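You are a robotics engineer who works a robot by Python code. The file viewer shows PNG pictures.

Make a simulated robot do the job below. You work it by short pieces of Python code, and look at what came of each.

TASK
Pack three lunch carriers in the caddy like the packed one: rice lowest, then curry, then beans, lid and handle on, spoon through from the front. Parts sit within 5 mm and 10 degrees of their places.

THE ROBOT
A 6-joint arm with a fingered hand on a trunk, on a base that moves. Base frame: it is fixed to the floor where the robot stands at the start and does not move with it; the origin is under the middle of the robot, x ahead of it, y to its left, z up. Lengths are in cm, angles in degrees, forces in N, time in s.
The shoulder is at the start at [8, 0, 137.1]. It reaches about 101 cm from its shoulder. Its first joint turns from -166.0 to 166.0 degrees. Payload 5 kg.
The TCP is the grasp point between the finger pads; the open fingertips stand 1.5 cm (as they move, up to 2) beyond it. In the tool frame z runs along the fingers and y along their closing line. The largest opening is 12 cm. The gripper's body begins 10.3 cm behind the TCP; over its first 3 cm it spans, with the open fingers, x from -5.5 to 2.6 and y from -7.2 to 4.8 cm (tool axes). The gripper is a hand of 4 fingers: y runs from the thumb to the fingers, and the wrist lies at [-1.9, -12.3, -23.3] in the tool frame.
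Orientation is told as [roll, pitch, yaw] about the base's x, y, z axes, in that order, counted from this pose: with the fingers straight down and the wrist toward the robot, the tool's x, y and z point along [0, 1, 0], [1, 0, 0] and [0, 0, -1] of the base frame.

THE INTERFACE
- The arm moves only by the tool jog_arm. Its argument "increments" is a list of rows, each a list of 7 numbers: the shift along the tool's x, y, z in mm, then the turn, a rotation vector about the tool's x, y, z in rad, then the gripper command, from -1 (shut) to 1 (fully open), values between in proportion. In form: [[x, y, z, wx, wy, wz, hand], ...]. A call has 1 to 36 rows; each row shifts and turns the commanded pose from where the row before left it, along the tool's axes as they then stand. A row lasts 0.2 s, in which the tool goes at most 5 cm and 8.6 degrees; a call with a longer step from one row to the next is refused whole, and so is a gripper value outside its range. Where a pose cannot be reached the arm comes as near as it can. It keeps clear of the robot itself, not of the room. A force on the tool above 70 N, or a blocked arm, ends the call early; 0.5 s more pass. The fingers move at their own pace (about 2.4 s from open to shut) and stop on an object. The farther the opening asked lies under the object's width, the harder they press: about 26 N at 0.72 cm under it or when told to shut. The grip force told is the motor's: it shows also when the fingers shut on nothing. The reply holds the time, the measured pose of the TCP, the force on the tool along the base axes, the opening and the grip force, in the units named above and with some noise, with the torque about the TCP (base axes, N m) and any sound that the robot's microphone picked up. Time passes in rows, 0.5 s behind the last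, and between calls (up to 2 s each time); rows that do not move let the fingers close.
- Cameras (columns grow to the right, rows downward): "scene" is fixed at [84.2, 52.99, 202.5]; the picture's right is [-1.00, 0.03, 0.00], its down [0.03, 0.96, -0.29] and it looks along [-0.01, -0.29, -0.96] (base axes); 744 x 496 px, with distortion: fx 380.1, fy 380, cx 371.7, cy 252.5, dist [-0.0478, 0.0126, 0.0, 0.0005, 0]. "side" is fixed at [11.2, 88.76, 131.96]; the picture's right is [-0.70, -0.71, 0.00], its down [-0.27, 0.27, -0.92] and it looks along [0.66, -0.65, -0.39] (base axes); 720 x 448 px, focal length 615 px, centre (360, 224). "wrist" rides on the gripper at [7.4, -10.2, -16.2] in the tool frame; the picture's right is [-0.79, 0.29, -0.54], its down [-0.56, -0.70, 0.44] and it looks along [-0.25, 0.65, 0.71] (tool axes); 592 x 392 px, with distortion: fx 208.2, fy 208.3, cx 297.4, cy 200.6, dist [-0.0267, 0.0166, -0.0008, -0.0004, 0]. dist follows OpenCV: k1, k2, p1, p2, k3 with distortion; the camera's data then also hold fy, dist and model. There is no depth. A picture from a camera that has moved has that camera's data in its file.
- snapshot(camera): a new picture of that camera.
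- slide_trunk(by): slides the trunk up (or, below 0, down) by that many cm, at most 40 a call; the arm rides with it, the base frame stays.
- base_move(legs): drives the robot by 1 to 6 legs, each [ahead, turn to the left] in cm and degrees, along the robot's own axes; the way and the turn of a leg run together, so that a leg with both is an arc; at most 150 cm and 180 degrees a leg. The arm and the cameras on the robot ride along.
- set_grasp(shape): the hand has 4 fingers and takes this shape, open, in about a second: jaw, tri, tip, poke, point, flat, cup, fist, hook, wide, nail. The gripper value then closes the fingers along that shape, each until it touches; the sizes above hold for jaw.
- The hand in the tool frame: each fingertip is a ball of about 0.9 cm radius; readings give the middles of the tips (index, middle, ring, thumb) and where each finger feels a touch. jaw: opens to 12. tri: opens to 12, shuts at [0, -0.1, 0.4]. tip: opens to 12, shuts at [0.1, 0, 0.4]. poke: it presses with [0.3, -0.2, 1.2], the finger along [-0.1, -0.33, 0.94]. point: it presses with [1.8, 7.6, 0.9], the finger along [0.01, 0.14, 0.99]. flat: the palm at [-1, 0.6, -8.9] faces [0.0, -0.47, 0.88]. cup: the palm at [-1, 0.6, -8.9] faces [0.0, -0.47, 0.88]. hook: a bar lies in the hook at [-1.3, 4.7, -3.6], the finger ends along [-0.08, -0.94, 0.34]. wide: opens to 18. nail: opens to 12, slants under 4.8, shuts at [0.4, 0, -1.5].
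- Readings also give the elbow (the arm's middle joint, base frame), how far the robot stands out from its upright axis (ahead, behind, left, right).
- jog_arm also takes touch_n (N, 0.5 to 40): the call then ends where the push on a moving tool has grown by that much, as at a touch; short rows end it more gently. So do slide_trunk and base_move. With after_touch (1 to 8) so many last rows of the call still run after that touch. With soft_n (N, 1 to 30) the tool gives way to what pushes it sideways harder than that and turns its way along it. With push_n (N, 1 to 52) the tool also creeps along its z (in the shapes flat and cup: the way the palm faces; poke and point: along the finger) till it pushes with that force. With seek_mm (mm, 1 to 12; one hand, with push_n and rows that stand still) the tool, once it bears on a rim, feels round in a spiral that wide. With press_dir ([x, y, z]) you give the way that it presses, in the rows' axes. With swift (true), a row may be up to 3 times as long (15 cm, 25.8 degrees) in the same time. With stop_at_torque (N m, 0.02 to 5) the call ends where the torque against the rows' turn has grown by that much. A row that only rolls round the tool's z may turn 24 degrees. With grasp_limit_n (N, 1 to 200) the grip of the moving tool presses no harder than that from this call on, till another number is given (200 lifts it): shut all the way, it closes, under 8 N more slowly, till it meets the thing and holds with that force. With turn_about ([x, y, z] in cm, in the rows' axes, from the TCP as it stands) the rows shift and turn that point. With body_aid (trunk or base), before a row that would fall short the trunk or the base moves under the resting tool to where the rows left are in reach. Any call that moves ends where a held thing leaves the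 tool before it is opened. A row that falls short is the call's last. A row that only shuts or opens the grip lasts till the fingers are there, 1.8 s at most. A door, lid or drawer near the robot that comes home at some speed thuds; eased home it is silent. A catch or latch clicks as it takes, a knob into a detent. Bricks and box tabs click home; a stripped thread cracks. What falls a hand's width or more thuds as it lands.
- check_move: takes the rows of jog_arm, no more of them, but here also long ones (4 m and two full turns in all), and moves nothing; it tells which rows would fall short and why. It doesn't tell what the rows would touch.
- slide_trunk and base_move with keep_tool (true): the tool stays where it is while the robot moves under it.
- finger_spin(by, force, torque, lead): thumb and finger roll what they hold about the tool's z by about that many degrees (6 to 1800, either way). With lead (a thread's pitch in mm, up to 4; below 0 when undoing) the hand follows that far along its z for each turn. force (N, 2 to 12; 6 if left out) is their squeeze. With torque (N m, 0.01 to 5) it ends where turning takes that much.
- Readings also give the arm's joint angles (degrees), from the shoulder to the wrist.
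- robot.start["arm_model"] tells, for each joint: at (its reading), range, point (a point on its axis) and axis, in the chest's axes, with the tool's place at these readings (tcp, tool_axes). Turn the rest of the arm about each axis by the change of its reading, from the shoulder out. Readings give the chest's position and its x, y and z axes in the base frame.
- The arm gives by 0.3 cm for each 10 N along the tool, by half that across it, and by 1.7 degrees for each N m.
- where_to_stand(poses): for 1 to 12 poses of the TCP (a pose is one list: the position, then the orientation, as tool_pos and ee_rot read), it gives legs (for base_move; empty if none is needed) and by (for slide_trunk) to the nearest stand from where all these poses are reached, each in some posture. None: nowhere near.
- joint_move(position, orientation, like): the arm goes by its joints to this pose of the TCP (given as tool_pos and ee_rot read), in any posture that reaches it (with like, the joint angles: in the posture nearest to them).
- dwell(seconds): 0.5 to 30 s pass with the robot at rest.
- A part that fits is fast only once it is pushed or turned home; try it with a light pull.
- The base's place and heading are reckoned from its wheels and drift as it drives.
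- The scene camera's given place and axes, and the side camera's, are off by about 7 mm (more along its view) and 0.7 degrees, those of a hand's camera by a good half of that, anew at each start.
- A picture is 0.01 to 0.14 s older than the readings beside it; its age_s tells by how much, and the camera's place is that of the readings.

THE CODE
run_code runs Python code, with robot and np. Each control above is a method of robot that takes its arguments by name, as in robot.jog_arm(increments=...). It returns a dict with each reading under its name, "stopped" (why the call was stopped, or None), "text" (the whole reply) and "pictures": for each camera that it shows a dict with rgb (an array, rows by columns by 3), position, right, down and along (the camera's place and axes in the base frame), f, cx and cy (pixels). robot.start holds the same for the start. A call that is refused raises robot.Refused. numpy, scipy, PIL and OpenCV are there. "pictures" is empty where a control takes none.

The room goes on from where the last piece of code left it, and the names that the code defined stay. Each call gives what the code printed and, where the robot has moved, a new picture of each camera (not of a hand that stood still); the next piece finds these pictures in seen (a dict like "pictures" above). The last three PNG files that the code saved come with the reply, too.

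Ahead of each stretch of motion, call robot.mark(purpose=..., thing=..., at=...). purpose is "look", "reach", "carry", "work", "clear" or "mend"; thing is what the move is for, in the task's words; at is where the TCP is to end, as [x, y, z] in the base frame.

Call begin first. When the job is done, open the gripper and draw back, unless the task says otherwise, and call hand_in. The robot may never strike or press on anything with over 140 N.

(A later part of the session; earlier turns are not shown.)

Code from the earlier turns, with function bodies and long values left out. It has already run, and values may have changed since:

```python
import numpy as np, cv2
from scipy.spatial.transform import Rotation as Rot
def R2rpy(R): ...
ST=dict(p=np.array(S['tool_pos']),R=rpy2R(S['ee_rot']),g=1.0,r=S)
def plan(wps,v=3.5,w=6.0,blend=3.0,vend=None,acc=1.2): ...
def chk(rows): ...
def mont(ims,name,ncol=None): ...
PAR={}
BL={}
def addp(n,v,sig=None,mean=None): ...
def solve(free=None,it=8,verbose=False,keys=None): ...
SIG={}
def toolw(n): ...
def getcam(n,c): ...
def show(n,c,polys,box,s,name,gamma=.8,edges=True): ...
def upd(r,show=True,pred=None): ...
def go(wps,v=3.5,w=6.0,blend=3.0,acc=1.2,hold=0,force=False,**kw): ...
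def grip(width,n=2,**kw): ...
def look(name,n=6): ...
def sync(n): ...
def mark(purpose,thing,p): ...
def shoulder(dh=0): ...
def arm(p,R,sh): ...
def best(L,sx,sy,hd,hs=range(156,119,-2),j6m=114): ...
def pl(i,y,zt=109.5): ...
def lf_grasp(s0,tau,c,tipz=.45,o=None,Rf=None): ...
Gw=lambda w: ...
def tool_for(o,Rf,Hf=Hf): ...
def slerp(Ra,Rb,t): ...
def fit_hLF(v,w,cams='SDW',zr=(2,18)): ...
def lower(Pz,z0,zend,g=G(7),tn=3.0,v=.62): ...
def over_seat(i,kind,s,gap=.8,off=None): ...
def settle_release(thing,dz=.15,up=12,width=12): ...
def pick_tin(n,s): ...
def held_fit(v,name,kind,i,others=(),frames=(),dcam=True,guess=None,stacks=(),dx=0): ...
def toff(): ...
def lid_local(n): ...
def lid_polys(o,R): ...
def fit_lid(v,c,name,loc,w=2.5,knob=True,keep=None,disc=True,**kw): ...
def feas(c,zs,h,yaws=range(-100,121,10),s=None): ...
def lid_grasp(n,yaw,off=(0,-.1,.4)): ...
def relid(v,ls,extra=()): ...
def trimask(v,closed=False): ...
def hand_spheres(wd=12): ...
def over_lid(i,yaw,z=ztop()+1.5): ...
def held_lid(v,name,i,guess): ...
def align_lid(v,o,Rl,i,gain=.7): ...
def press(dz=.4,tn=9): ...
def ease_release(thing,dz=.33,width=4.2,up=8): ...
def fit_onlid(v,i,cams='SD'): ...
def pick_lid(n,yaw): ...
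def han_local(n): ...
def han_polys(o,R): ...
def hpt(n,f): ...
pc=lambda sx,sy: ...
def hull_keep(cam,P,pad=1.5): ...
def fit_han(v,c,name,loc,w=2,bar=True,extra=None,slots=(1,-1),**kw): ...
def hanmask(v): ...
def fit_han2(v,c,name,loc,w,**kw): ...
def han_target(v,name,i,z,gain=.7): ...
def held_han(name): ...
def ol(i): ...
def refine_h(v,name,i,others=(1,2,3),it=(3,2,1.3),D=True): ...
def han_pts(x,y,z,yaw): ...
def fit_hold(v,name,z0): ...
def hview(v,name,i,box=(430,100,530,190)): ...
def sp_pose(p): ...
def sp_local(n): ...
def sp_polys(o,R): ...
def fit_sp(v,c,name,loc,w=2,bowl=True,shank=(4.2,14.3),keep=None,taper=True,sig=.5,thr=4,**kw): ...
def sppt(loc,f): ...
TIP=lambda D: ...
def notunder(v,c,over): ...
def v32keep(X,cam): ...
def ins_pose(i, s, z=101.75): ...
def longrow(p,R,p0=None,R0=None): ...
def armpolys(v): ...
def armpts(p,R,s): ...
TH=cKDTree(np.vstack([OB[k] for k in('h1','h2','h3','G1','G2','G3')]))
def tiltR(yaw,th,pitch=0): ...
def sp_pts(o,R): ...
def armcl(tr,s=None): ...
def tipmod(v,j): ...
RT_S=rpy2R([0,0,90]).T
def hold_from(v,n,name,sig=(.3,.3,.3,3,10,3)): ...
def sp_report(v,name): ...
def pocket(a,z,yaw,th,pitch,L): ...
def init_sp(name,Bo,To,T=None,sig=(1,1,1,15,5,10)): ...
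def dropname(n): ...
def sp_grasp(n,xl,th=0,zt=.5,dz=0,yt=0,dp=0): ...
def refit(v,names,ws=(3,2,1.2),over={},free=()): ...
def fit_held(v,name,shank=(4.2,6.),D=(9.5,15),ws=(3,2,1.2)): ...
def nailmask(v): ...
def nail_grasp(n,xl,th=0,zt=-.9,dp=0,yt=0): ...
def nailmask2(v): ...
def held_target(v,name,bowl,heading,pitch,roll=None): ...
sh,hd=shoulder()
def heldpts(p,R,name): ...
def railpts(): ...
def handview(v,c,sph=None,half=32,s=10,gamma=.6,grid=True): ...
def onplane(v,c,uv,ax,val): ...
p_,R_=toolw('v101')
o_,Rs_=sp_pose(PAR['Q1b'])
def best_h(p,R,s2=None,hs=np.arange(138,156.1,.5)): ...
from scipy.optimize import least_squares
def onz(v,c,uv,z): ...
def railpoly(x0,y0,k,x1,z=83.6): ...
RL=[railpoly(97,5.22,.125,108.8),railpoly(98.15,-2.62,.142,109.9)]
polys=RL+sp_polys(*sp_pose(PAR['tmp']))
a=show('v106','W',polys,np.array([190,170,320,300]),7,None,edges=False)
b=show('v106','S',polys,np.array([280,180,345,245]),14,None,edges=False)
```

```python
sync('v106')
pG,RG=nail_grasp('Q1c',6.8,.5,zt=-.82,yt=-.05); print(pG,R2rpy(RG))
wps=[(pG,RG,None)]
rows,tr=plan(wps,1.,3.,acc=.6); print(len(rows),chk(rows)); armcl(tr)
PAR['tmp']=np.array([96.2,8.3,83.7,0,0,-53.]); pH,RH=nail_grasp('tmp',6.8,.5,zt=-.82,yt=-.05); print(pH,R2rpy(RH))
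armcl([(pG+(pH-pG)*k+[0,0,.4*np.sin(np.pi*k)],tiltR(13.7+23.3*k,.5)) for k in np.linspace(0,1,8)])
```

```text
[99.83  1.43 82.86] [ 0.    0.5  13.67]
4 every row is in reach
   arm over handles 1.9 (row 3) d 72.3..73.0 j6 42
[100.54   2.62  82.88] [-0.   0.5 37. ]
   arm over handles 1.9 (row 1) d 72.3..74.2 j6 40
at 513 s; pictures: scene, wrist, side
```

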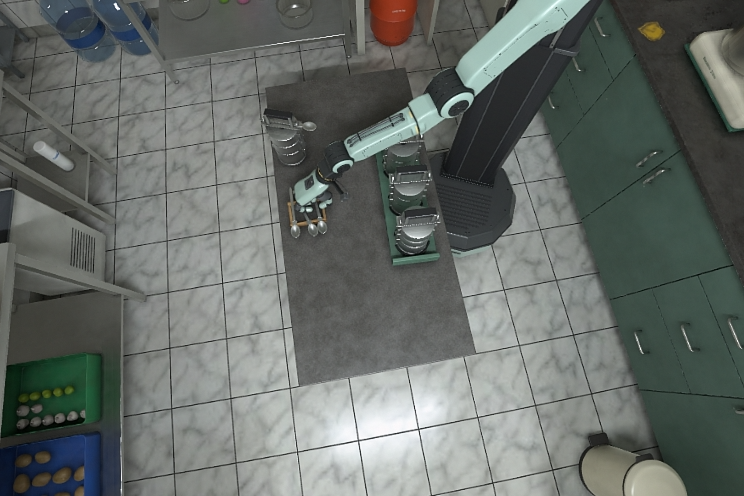

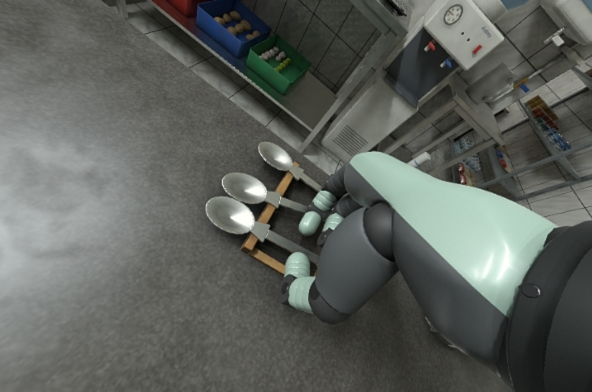

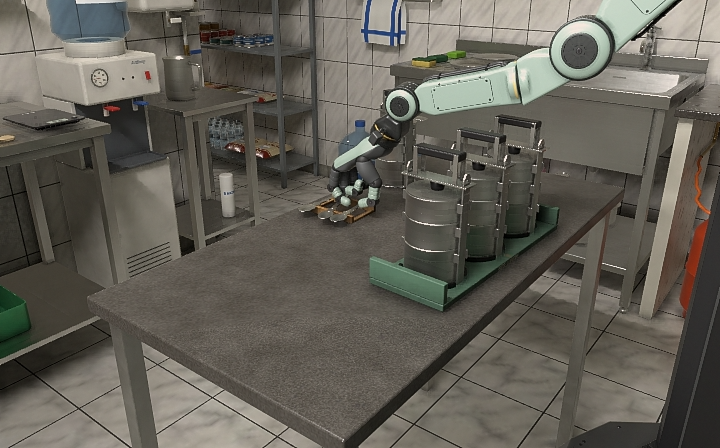

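```python
mark('mend','spoon 1',pH)
r=go(wps,1.,3.,acc=.6,touch_n=2.5)
if r['stopped'] is None:
    r=grip(0,2,grasp_limit_n=5)
look('v107'); addp('n_v107',PAR['n_v106'].copy(),[.1]*6); nailmask2('v107')
polys=sp_polys(*sp_pose(PAR['Q1c']))+sp_polys(*sp_pose(PAR['Q2c']))+sp_polys(*sp_pose(PAR['Q3b']))
a=show('v107','W',polys,np.array([180,120,380,310]),5,None,edges=False)
b=show('v107','D',[],np.array([290,160,400,235]),9,None,edges=False)
mont([a[:,:990],b[:,:990]],'m1.png')
```

```text
t 513.9 stop None p [99.77  1.05 82.92] rpy [-0.11  0.68 14.29] F [0.7, 0.6, 0.4] M [-0.03, -0.01, -0.01] w 2.31 gf 0.1 q [52.9, 31.9, 0.0, 44.9, -5.2, -40.7, 8.4] h 150.6
t 515.8 stop None p [99.75  1.09 82.98] rpy [-0.04  0.7  14.27] F [-0.1, -0.2, 1.0] M [0.0, -0.05, 0.02] w 0.14 gf 5.2 q [52.9, 31.9, 0.0, 44.9, -5.1, -40.8, 8.4] h 150.6
    mean force: [-0.07, -0.2, 0.37] | touch: [[0.16, 0.21, -0.71], -, -, [-0.27, -0.73, -0.7]]
   tips [[0.57, 0.82, -1.43], [-1.1, -0.46, -6.33], [-3.29, -0.8, -7.25], [0.26, -1.33, -1.62]]
at 516 s; pictures: scene, wrist, side, m1.png
```

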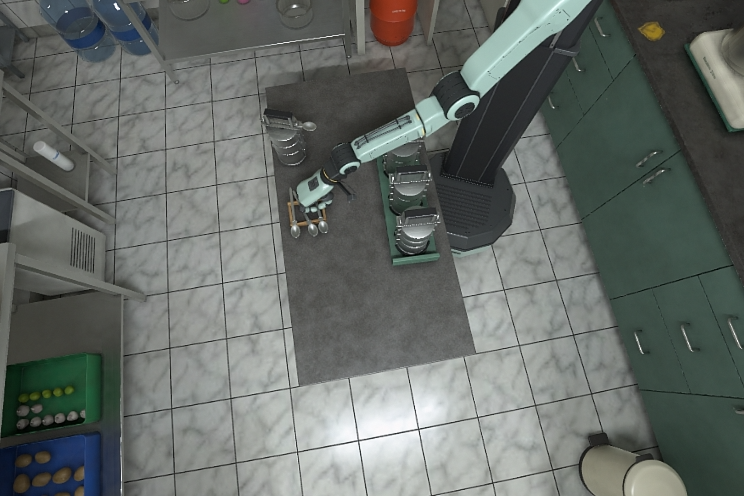

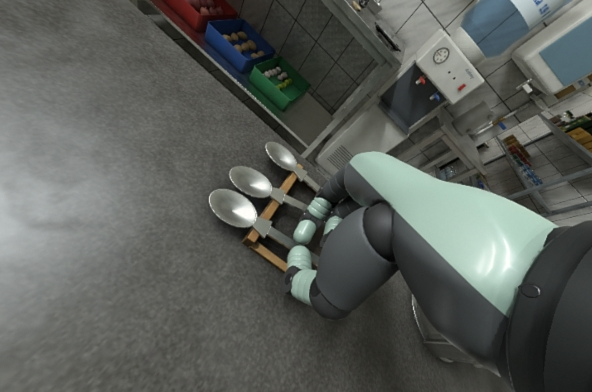

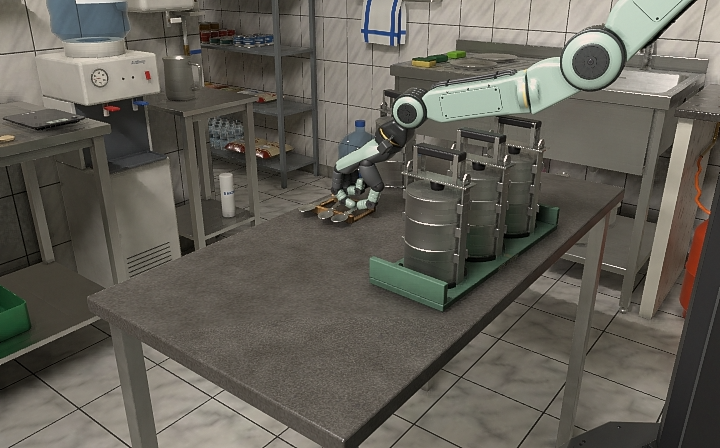

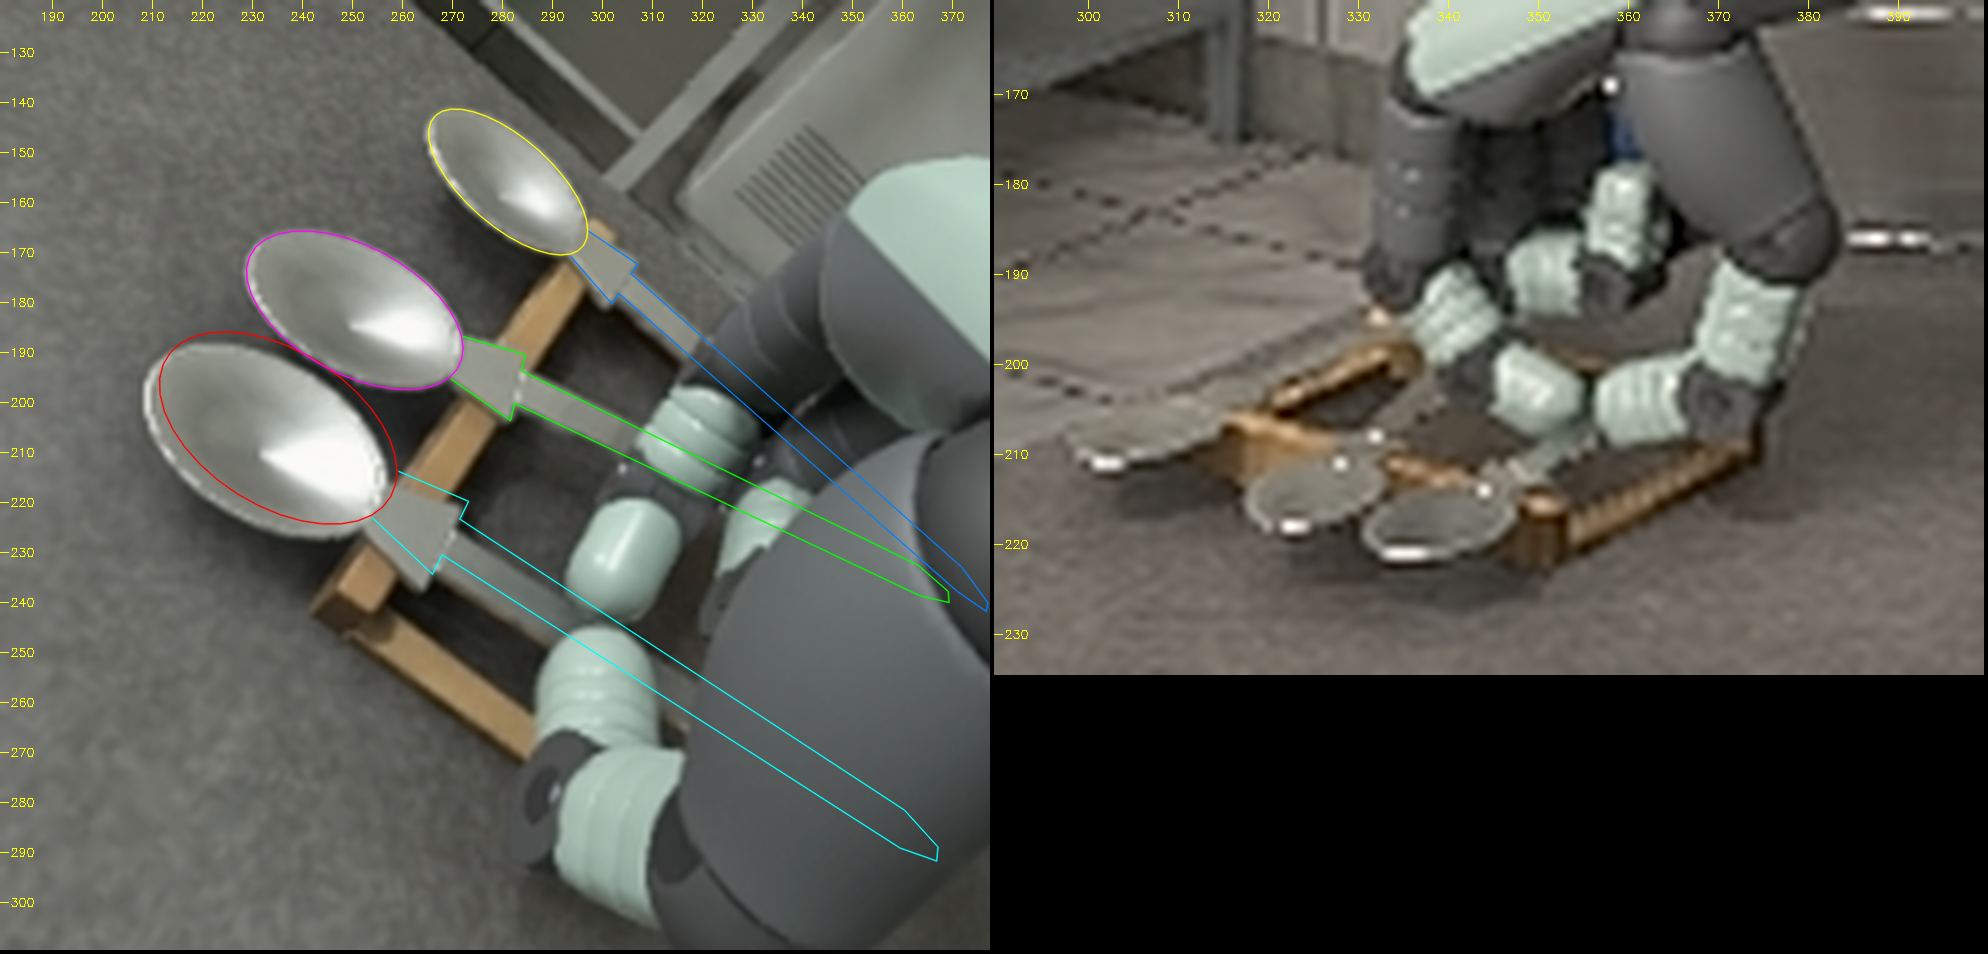

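```python
refit('v107',['Q2c','Q3b'])
addp('Q1d',np.array([97.75,8.3,83.7,0,0,-75.]),[.5,.5,.2,8,2,3])
for w in (3,2,1.2):
    fit_sp('v107','W','Q1d',sp_local('Q1d'),w,shank=(4.2,6.0),taper=False,sig=.4); solve(['Q1d'],it=3)
print(PAR['Q1d'],SIG['Q1d'])
hold_from('v107','Q1d','hS1b'); sp_report('v107','hS1b')
sync('v107')
pH,RH=held_target('v107','hS1b',[96.2,8.3,83.75],-53,0,PAR['Q1d'][3]); print(ST['p'],R2rpy(ST['R']),pH,R2rpy(RH))
Rm=Rot.from_matrix([ST['R'],RH]).mean().as_matrix()
wps=[((ST['p']+pH)/2+[0,0,.35],Rm,None),(pH,RH,None)]
rows,tr=plan(wps,1.,3.,1.0,acc=.6); print(len(rows),chk(rows)); armcl(tr)
polys=sp_polys(*sp_pose(PAR['Q1d']))+sp_polys(*sp_pose(PAR['Q2c']))+sp_polys(*sp_pose(PAR['Q3b']))
a=show('v107','W',polys,np.array([180,120,380,310]),5,'m1.png',edges=True)
```

```text
[ 0.05  0.27 -0.11  0.04 -0.02 -0.25] [99.79  1.4  82.92] []
[ 97.73   8.31  83.69   0.87  -0.64 -76.13] [0.07 0.03 0.13 1.41 1.36 0.86]
hS1b [ 7.2  -0.33 -0.76 -1.57 -0.71  0.14] None 
  bowl [97.73  8.31 83.69] tip [101.63  -7.49  83.87] heading -76.13 pitch(down) -0.64 roll 0.9
[99.79  1.4  82.92] [ 0.06  0.69 14.01] [100.8    2.77  82.9 ] [ 0.71  0.69 37.15]
10 every row is in reach
   arm over handles 1.9 (row 0) d 72.4..74.6 j6 40
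at 516 s; pictures: scene, wrist, side, m1.png
```

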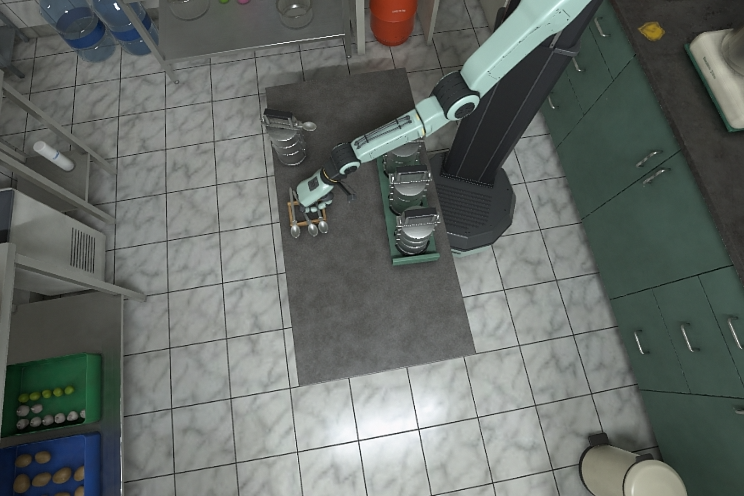

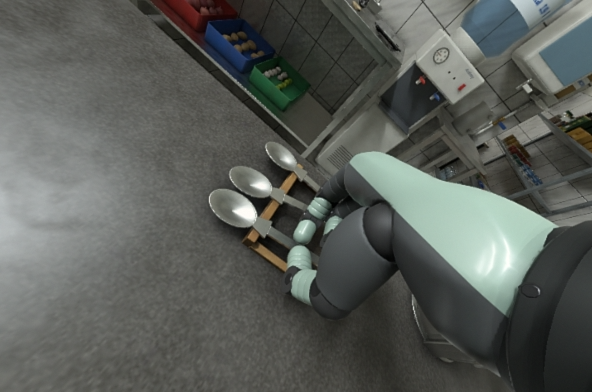

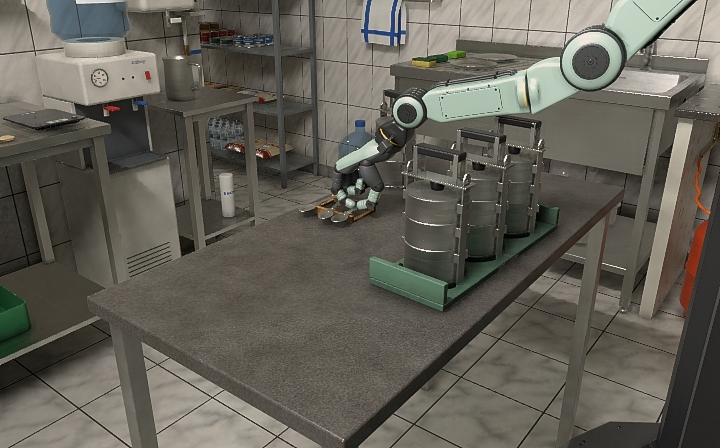

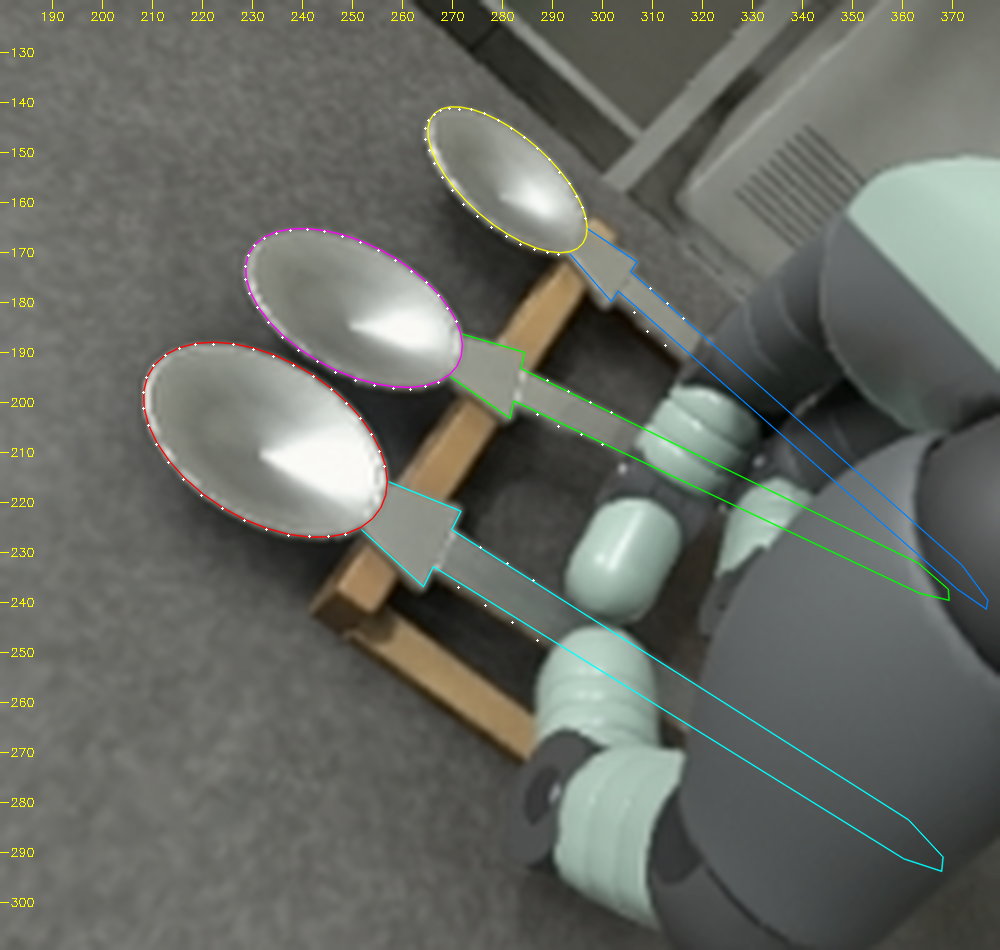

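```python
pH,RH=held_target('v107','hS1b',[96.2,8.3,83.73],-54,-.64,PAR['Q1d'][3]); print(pH,R2rpy(RH))
Rm=Rot.from_matrix([ST['R'],RH]).mean().as_matrix()
wps=[((ST['p']+pH)/2+[0,0,.35],Rm,None),(pH,RH,None)]
r=go(wps,1.,3.,1.0,acc=.6,touch_n=2.5)
look('v108'); addp('n_v108',PAR['n_v107'].copy(),[.1]*6); nailmask2('v108'); refit('v108',['Q2c','Q3b'])
o,R=sp_report('v108','hS1b')
polys=sp_polys(o,R)+sp_polys(*sp_pose(PAR['Q2c']))+sp_polys(*sp_pose(PAR['Q3b']))
a=show('v108','W',polys,np.array([180,120,380,310]),5,None,edges=False)
b=show('v108','S',polys,np.array([275,175,345,245]),14,None,edges=False)
mont([a[:,:990],b[:,:990]],'m1.png')
```

```text
[100.71   2.68  82.96] [ 0.07  0.69 36.14]
t 518.1 stop None p [100.67   2.24  83.08] rpy [-0.13  0.63 36.2 ] F [-0.2, 0.0, 2.2] M [0.06, -0.07, 0.03] w 0.11 gf 4.8 q [56.5, 39.3, 0.0, 31.2, 19.2, -37.4, -31.8] h 150.61
    touch: [[0.06, 0.25, -0.72], -, -, [-0.25, -0.7, -0.7]]
[ 0.07  0.33 -0.1   0.03 -0.01 -0.26] [100.74   2.56  82.97] []
hS1b [ 7.2  -0.33 -0.76 -1.57 -0.71  0.14] None 
  bowl [96.25  8.2  83.72] tip [105.77  -5.    83.96] heading -54.20 pitch(down) -0.82 roll 1.0
at 518 s; pictures: scene, wrist, side, m1.png
```

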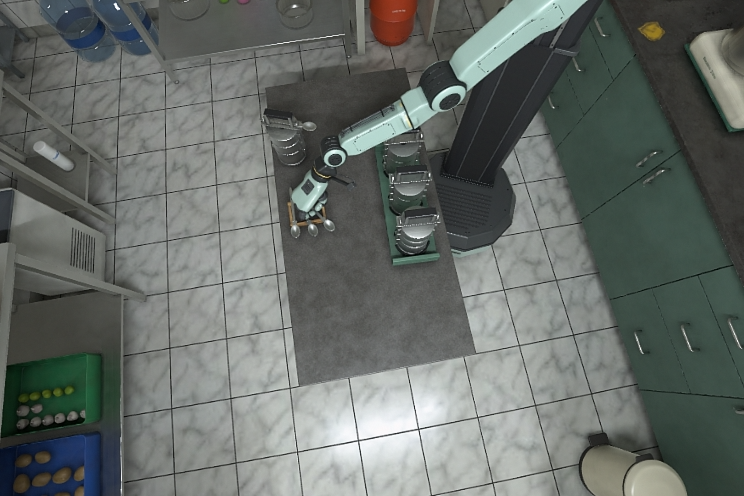

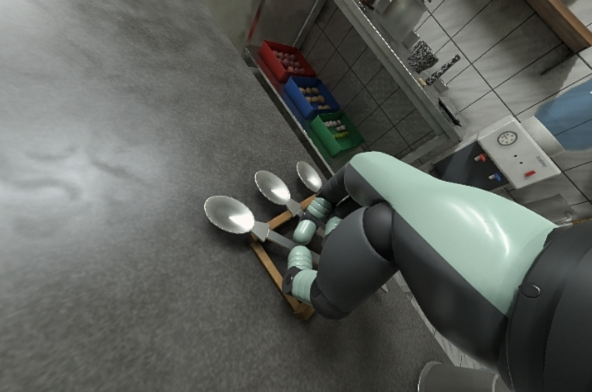

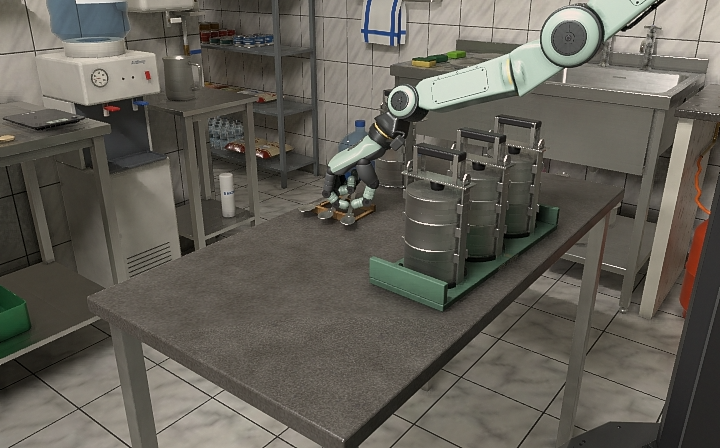

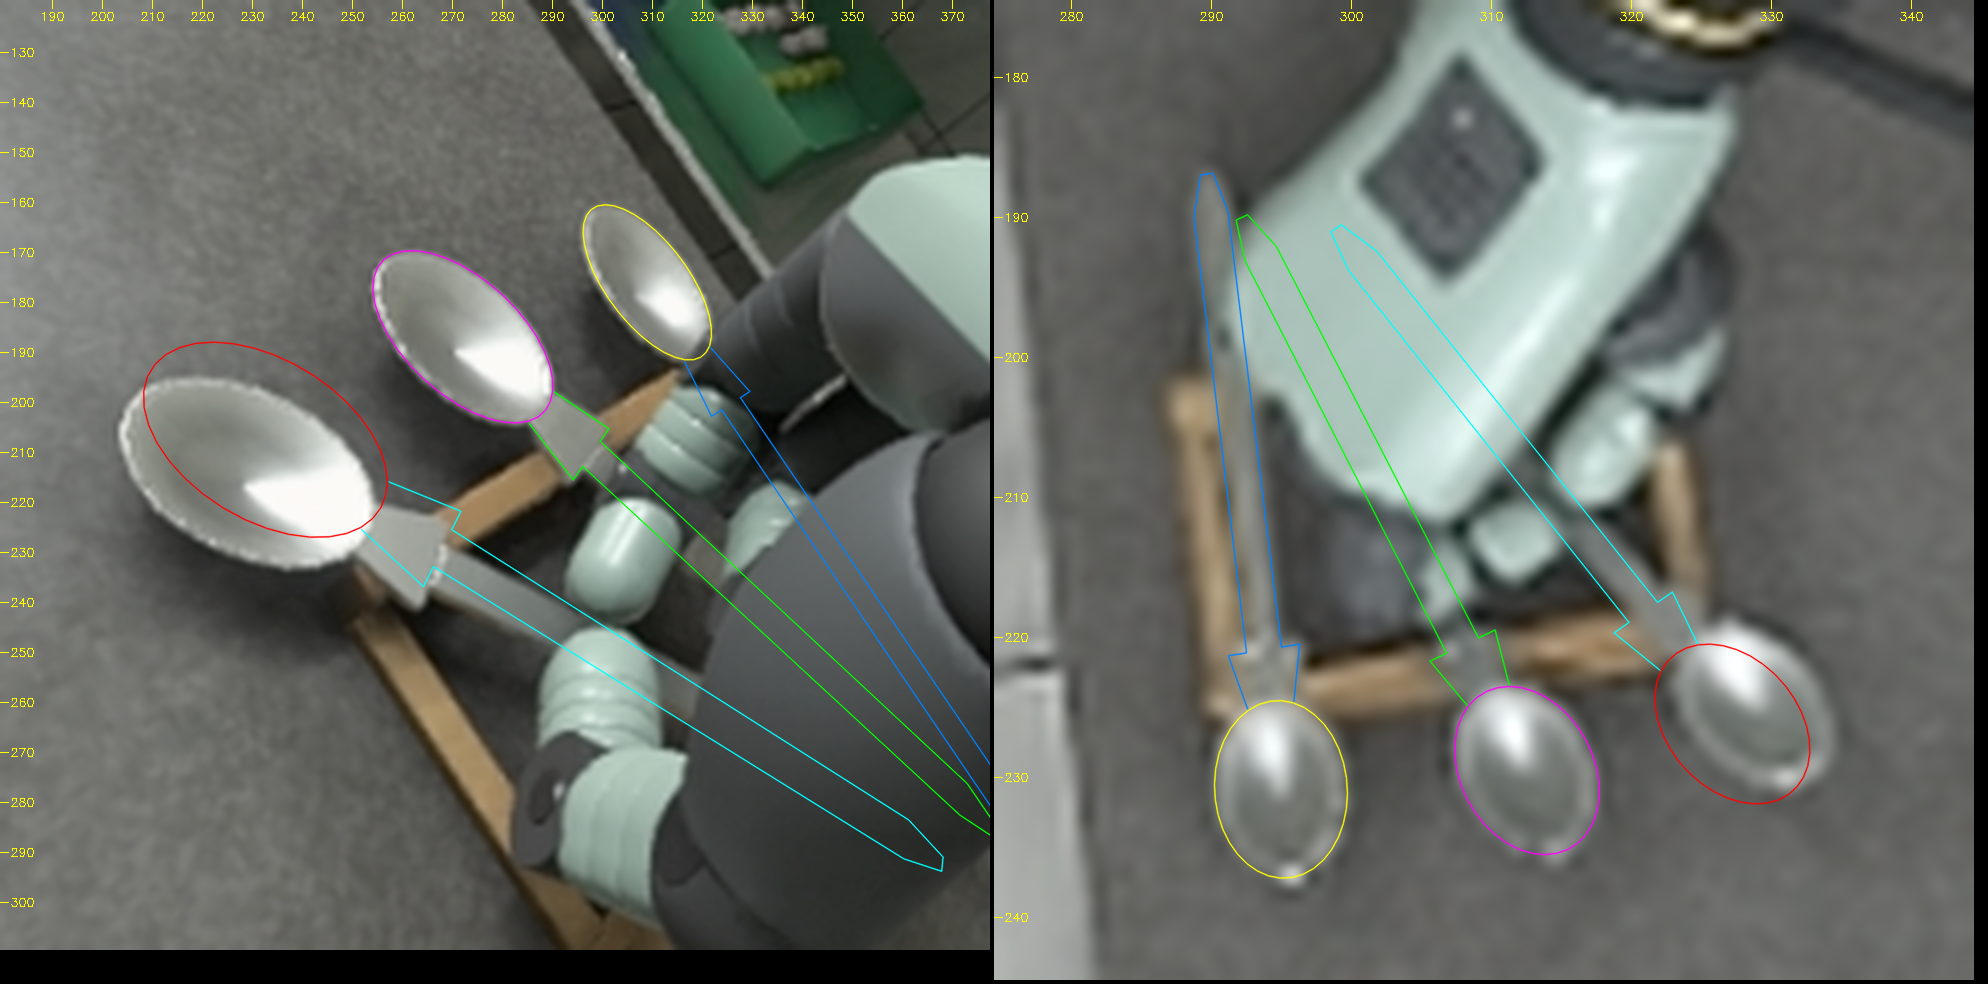

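```python
addp('Q1e',np.array([95.75,7.85,83.7,0,0,-49.]),[.5,.5,.15,8,2,3])
for w in (3,2,1.2):
    fit_sp('v108','W','Q1e',sp_local('Q1e'),w,shank=(4.2,6.0),taper=False,sig=.4); solve(['Q1e'],it=3)
print(PAR['Q1e'],SIG['Q1e']); hold_from('v108','Q1e','hS1c'); sp_report('v108','hS1c')
RL=[railpoly(96.85,5.55,.125,108.8),railpoly(98.0,-2.3,.142,109.9)]
polys=sp_polys(*sp_pose(PAR['Q1e']))+RL
a=show('v108','W',polys,np.array([195,180,335,320]),7,None,edges=False)
b=show('v108','D',polys,np.array([320,190,380,240]),16,None,edges=False)
mont([a[:,:990],b[:,:990]],'m1.png')
o,R=sp_pose(PAR['Q1e']); print([o+R[:,0]*x for x in(2.24,2.9,3.57,12,16.27)])
```

```text
[ 95.77   7.77  83.65  -1.04  -0.22 -48.04] [0.05 0.04 0.11 1.3  1.38 0.82]
hS1c [ 7.14 -0.98 -0.68  0.41 -0.19 -6.02] None 
  bowl [95.77  7.77 83.65] tip [106.65  -4.33  83.71] heading -48.04 pitch(down) -0.22 roll -1.0
[array([97.27,  6.11, 83.65]), array([97.71,  5.62, 83.66]), array([98.16,  5.12, 83.66]), array([103.79,  -1.15,  83.69]), array([106.65,  -4.33,  83.71])]
at 518 s; pictures: m1.png
```

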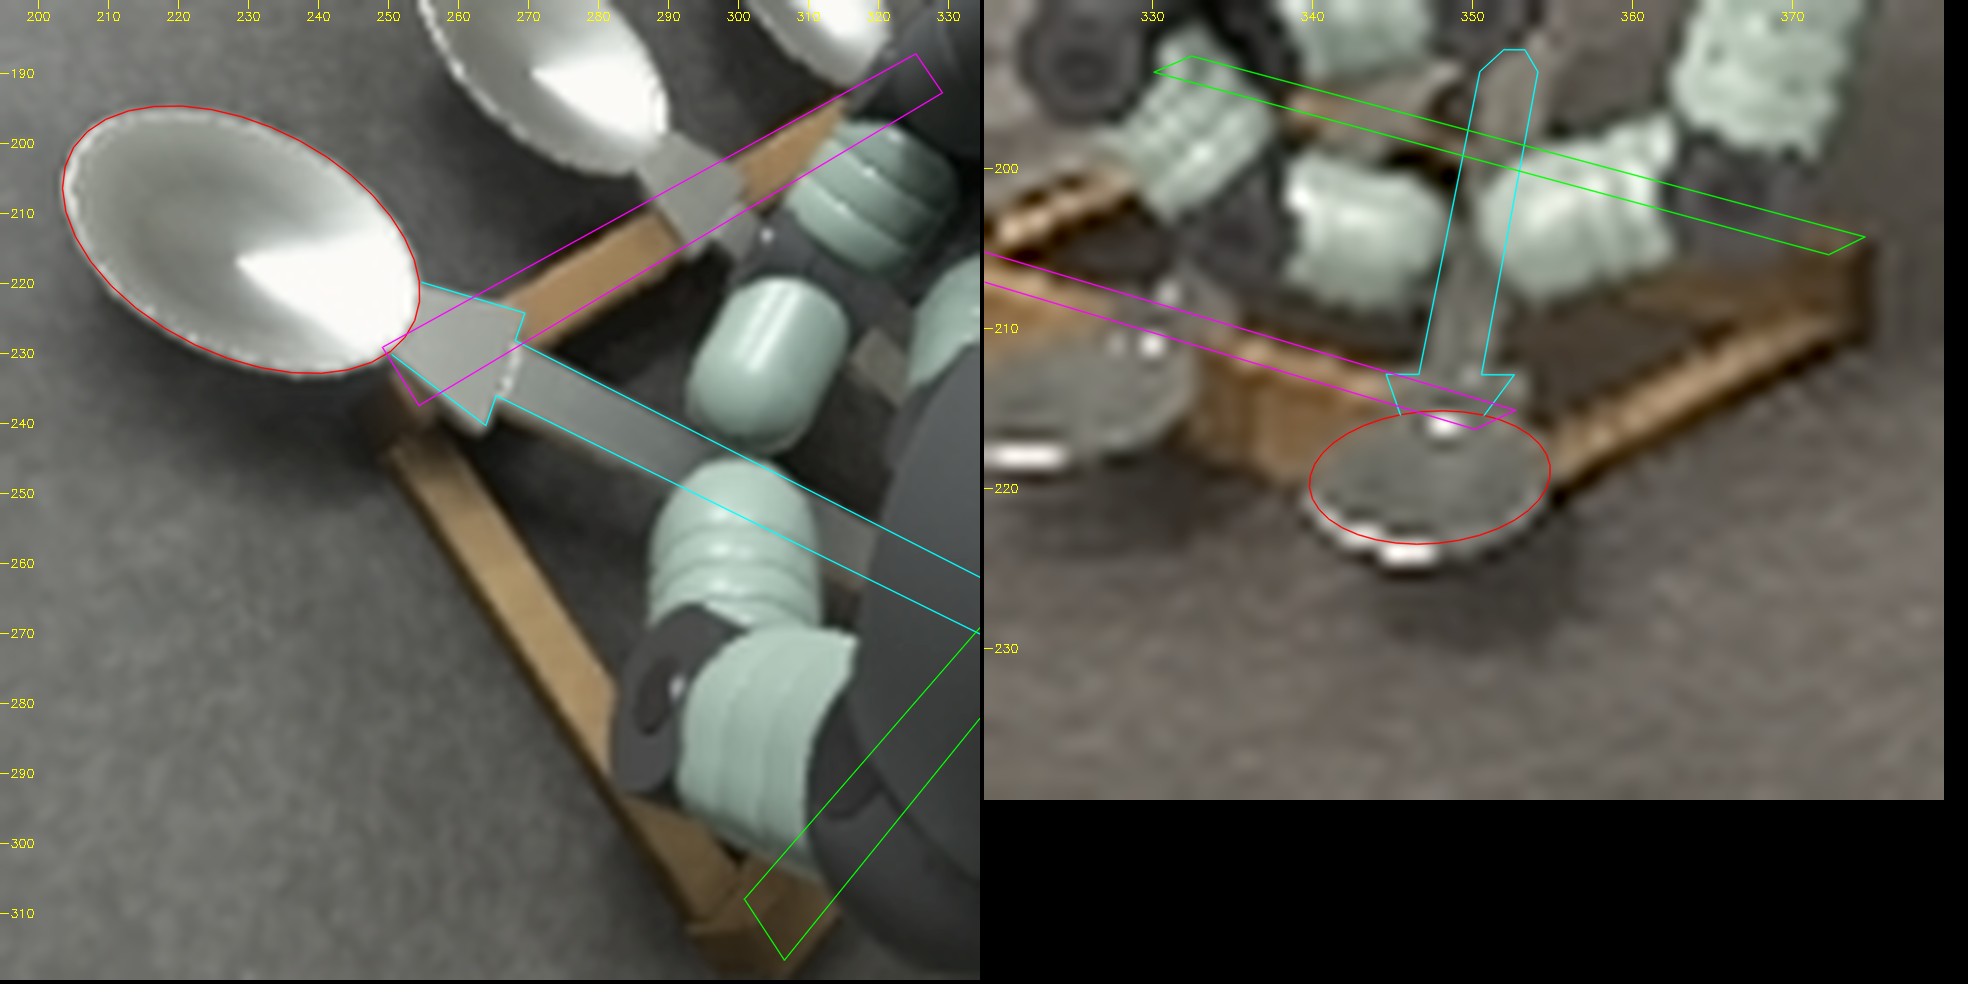

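```python
sync('v108')
mark('clear','spoon 1',ST['p']+[0,0,3])
r=grip(1.8,2); free='touch:' not in r['text']; print('free',free)
def trunk(d):
    global sh,hd
    pp=ST['p'].copy(); r=robot.slide_trunk(by=d); upd(r,pred=(pp+[0,0,d],ST['R'])); sh,hd=shoulder(); return r
def bowl_grasp(n,xl=-.25,th=0,zt=-.82,dp=0,yt=-.2,dy=84.3):
    P=PAR[n]; o,R=sp_pose(P); Rt=tiltR(P[5]+dy,th,P[4]+dp); c=o+R@[xl,0,0]; return c-Rt@[.35,yt,zt],Rt
PAR['Q1e'][2]=83.68; PAR['Q1e'][3:5]=0
pB,RB=bowl_grasp('Q1e'); print(pB,R2rpy(RB),best_h(pB,RB))
for h in (152.6,153,153.5,154):
    print(h,end=''); armcl([(ST['p']+[0,0,h-150.6],ST['R']),(pB+[0,0,1.2],RB),(pB,RB)],np.r_[sh[:2],h])
```

```text
t 519.8 stop None p [100.72   2.42  82.98] rpy [-0.1   0.7  36.07] F [-0.4, -0.3, -0.5] M [0.01, -0.03, 0.02] w 2.1 gf 0.0 q [56.5, 39.4, 0.0, 31.0, 19.2, -37.4, -31.8] h 150.6
    mean force: [0.02, -0.1, 1.07]
   tips [[0.39, 1.93, -1.42], [-1.11, -0.52, -5.57], [-3.31, -0.79, -6.64], [0.33, -1.9, -1.58]]
free True
[95.97  7.79 82.86] [0. 0. 0.] (3.5, 154.0, 74.2)
152.6   arm over handles 2.5 (row 2) d 72.6..74.2 j6 39
153   arm over handles 2.8 (row 2) d 72.8..74.2 j6 38
153.5   arm over handles 3.1 (row 2) d 73.1..74.2 j6 37
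154   arm over handles 3.5 (row 2) d 73.4..74.2 j6 37
at 520 s; pictures: scene, wrist, side
```

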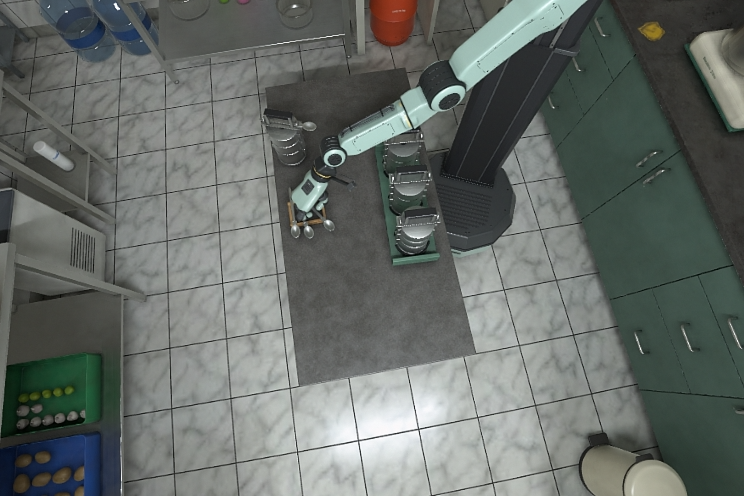

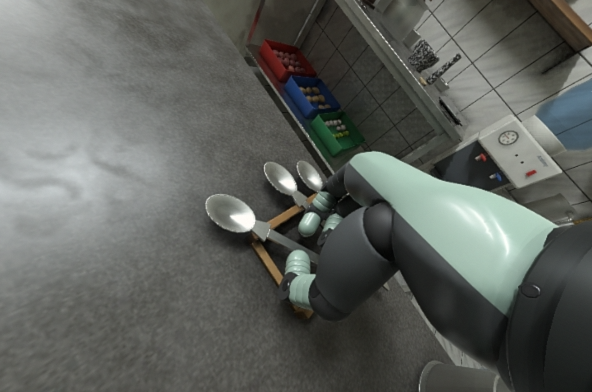

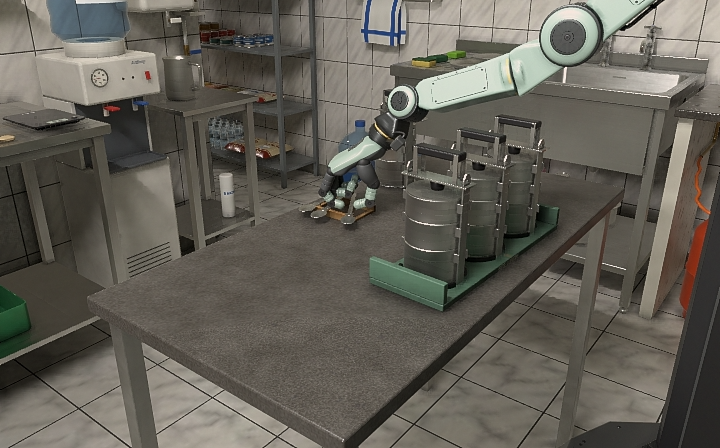

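```python
print(RB, R2rpy(RB))
look('v109'); addp('n_v109',PAR['n_v108'].copy(),[.1]*6); nailmask('v109')
addp('Q1f',PAR['Q1e'].copy(),[.5,.5,.05,2,.5,3]); addp('Q2d',np.array([102.3,9.7,83.7,0,0,-70.]),[.7,.7,.05,3,.7,5])
polys=sp_polys(*sp_pose(PAR['Q1f']))+sp_polys(*sp_pose(PAR['Q2d']))+sp_polys(*sp_pose(PAR['Q3b']))
a=show('v109','W',polys,np.array([180,120,380,310]),5,None,edges=False)
b=show('v109','S',polys,np.array([275,175,345,245]),14,None,edges=False)
mont([a[:,:990],b[:,:990]],'m1.png')
```

```text
[[-0.59  0.81  0.  ]
 [ 0.81  0.59  0.  ]
 [ 0.    0.   -1.  ]] [0. 0. 0.]
at 520 s; pictures: m1.png
```

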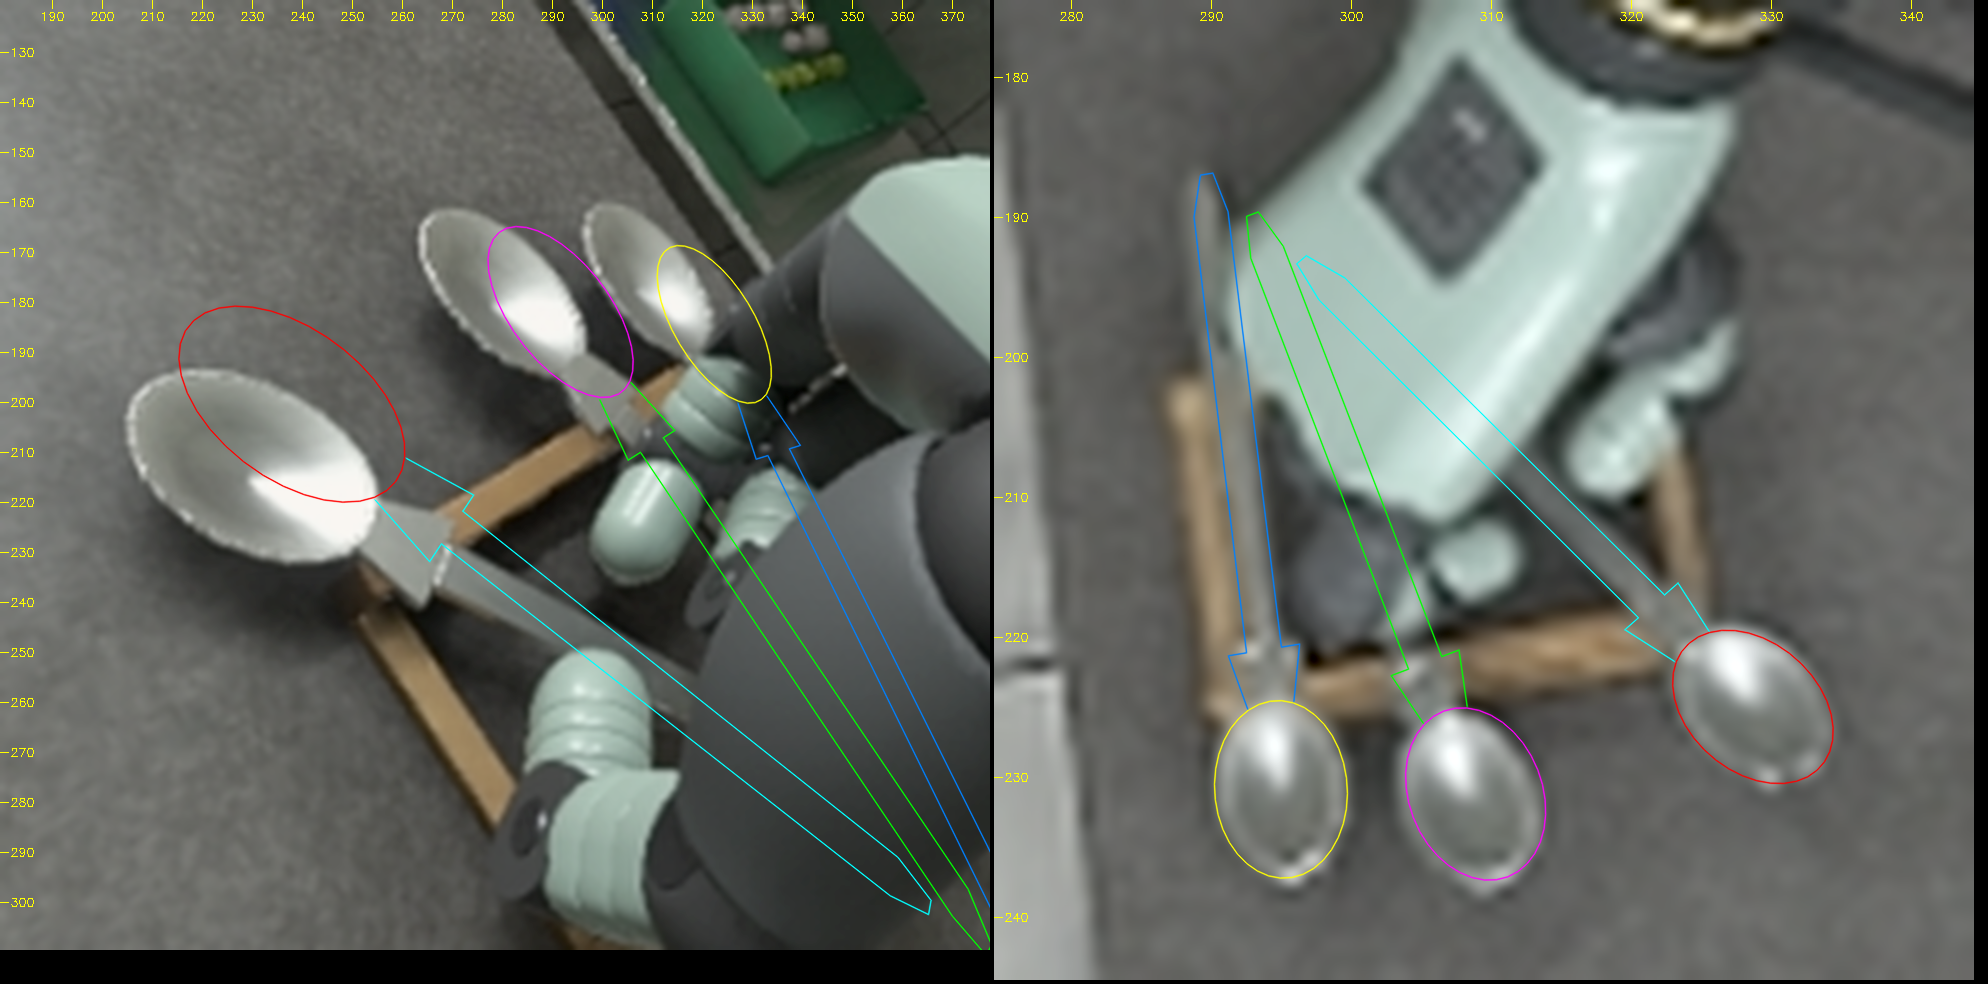

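```python
RB=np.array([[0,1.,0],[1,0,0],[0,0,-1]])
import types,dis
def gnames(co):
    s={i.argval for i in dis.get_instructions(co) if i.opname=='LOAD_GLOBAL'}
    for c in co.co_consts:
        if isinstance(c,types.CodeType): s|=gnames(c)
    return s
USED={}
for k_,f_ in list(globals().items()):
    fs=[f_] if isinstance(f_,types.FunctionType) else ([m for m in vars(f_).values() if isinstance(m,types.FunctionType)] if isinstance(f_,type) and k_=='Cam' else [])
    for f2 in fs:
        if f2.__globals__ is globals():
            for n_ in gnames(f2.__code__): USED.setdefault(n_,[]).append(k_)
for kk,(ns_,f_,rb_) in BL.items():
    for n_ in gnames(f_.__code__): USED.setdefault(n_,[]).append('BL')
print({n_:sorted(set(u))[:4] for n_,u in USED.items() if n_ in globals() and not callable(globals()[n_]) and not isinstance(globals()[n_],types.ModuleType)})
look('v109'); addp('n_v109',PAR['n_v108'].copy(),[.1]*6); nailmask('v109')
addp('Q1f',PAR['Q1e'].copy(),[.5,.5,.05,2,.5,3]); addp('Q2d',np.array([102.3,9.7,83.7,0,0,-70.]),[.7,.7,.05,3,.7,5])
refit('v109',['Q1f','Q2d','Q3b'],free=['Q1f','Q2d'])
polys=sp_polys(*sp_pose(PAR['Q1f']))+sp_polys(*sp_pose(PAR['Q2d']))+sp_polys(*sp_pose(PAR['Q3b']))
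a=show('v109','W',polys,np.array([180,120,380,310]),5,None,edges=True)
b=show('v109','S',polys,np.array([275,175,345,245]),14,None,edges=False)
mont([a[:,:990],b[:,:990]],'m1.png')
```

```text
{'robot': ['avg', 'chk', 'ease_release', 'go'], 'RB': ['R2rpy', 'rpy2R'], 'TCP0': ['fk'], 'AX': ['fk'], 'AP': ['fk', 'ikw'], 'RT0': ['fk'], 'Q0': ['fk'], 'WR': ['arm', 'ikw'], 'RNG': ['ikw'], 'L2': ['arm', 'quick'], 'L1': ['arm', 'quick'], 'cur': ['probe'], 'PR': ['fmap'], 'ys': ['fmap'], 'xs': ['fmap'], 'col': ['tile'], 'OBS': ['res0'], 'cams0': ['res0', 'res1'], 'names': ['res0'], 'ANCH': ['res1'], 'ST': ['align_lid', 'align_tin', 'ease_release', 'go'], 'LOG': ['upd'], 'VIEWS': ['addedge', 'addring', 'camfun', 'coarse'], 'STAND': ['look', 'o2w', 'pre_look', 'w2o'], 'CAM_R': ['camfun', 'fused'], 'idx': ['fused'], 'CAM_T': ['camfun', 'fused'], 'BL': ['addedge', 'addp', 'addpt', 'addring'], 'PAR': ['addedge', 'addp', 'addring', 'align_lid'], 'SIG': ['fit_hold', 'fit_onlid', 'fit_stack', 'held_fit'], 'STC': ['newstand', 'o2w_', 'w2o'], 'HANDPOLY': ['handmask'], 'EDG': ['addedge', 'addring', 'delview', 'dropname'], 'tins0': ['scene_polys'], 'RLY': ['lying', 'mk'], 'TOFF': ['held_fit', 'held_tin', 'tin_grasp'], 'HOFF': ['over_seat'], 'HH': ['align_tin', 'held_fit', 'held_tin', 'over_seat'], 'FO': ['arm', 'armpts'], 'HAX': ['arm'], 'OB': ['clearance', 'pick_tin'], 'STK': ['held_fit'], 'EMPTY': ['held_fit'], 'oL': ['lf_grasp'], 'RL': ['lf_grasp'], 'Hf': ['fit_hLF'], 'ZTB': ['lid_local'], 'hd': ['feas'], 'sh': ['armpolys', 'best_h', 'feas'], 'ZK': ['lid_grasp'], 'LOFF': ['over_lid'], 'LIDDED': ['held_lid'], 'RT_H': ['fit_hold', 'han_target', 'held_han', 'hview'], 'TH': ['armcl', 'best_h'], 'RT_S': ['fit_held', 'held_target', 'heldpts', 'hold_from'], 'Bw': ['pocket']}
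[ 0.09  0.27 -0.13  0.02  0.01 -0.26] [100.8    2.55  82.86] [array([ 95.9 ,   7.8 ,  83.67,  -0.66,   0.08, -48.95]), array([102.56,   9.9 ,  83.71,   0.79,  -0.03, -68.69])]
at 520 s; pictures: m1.png
```

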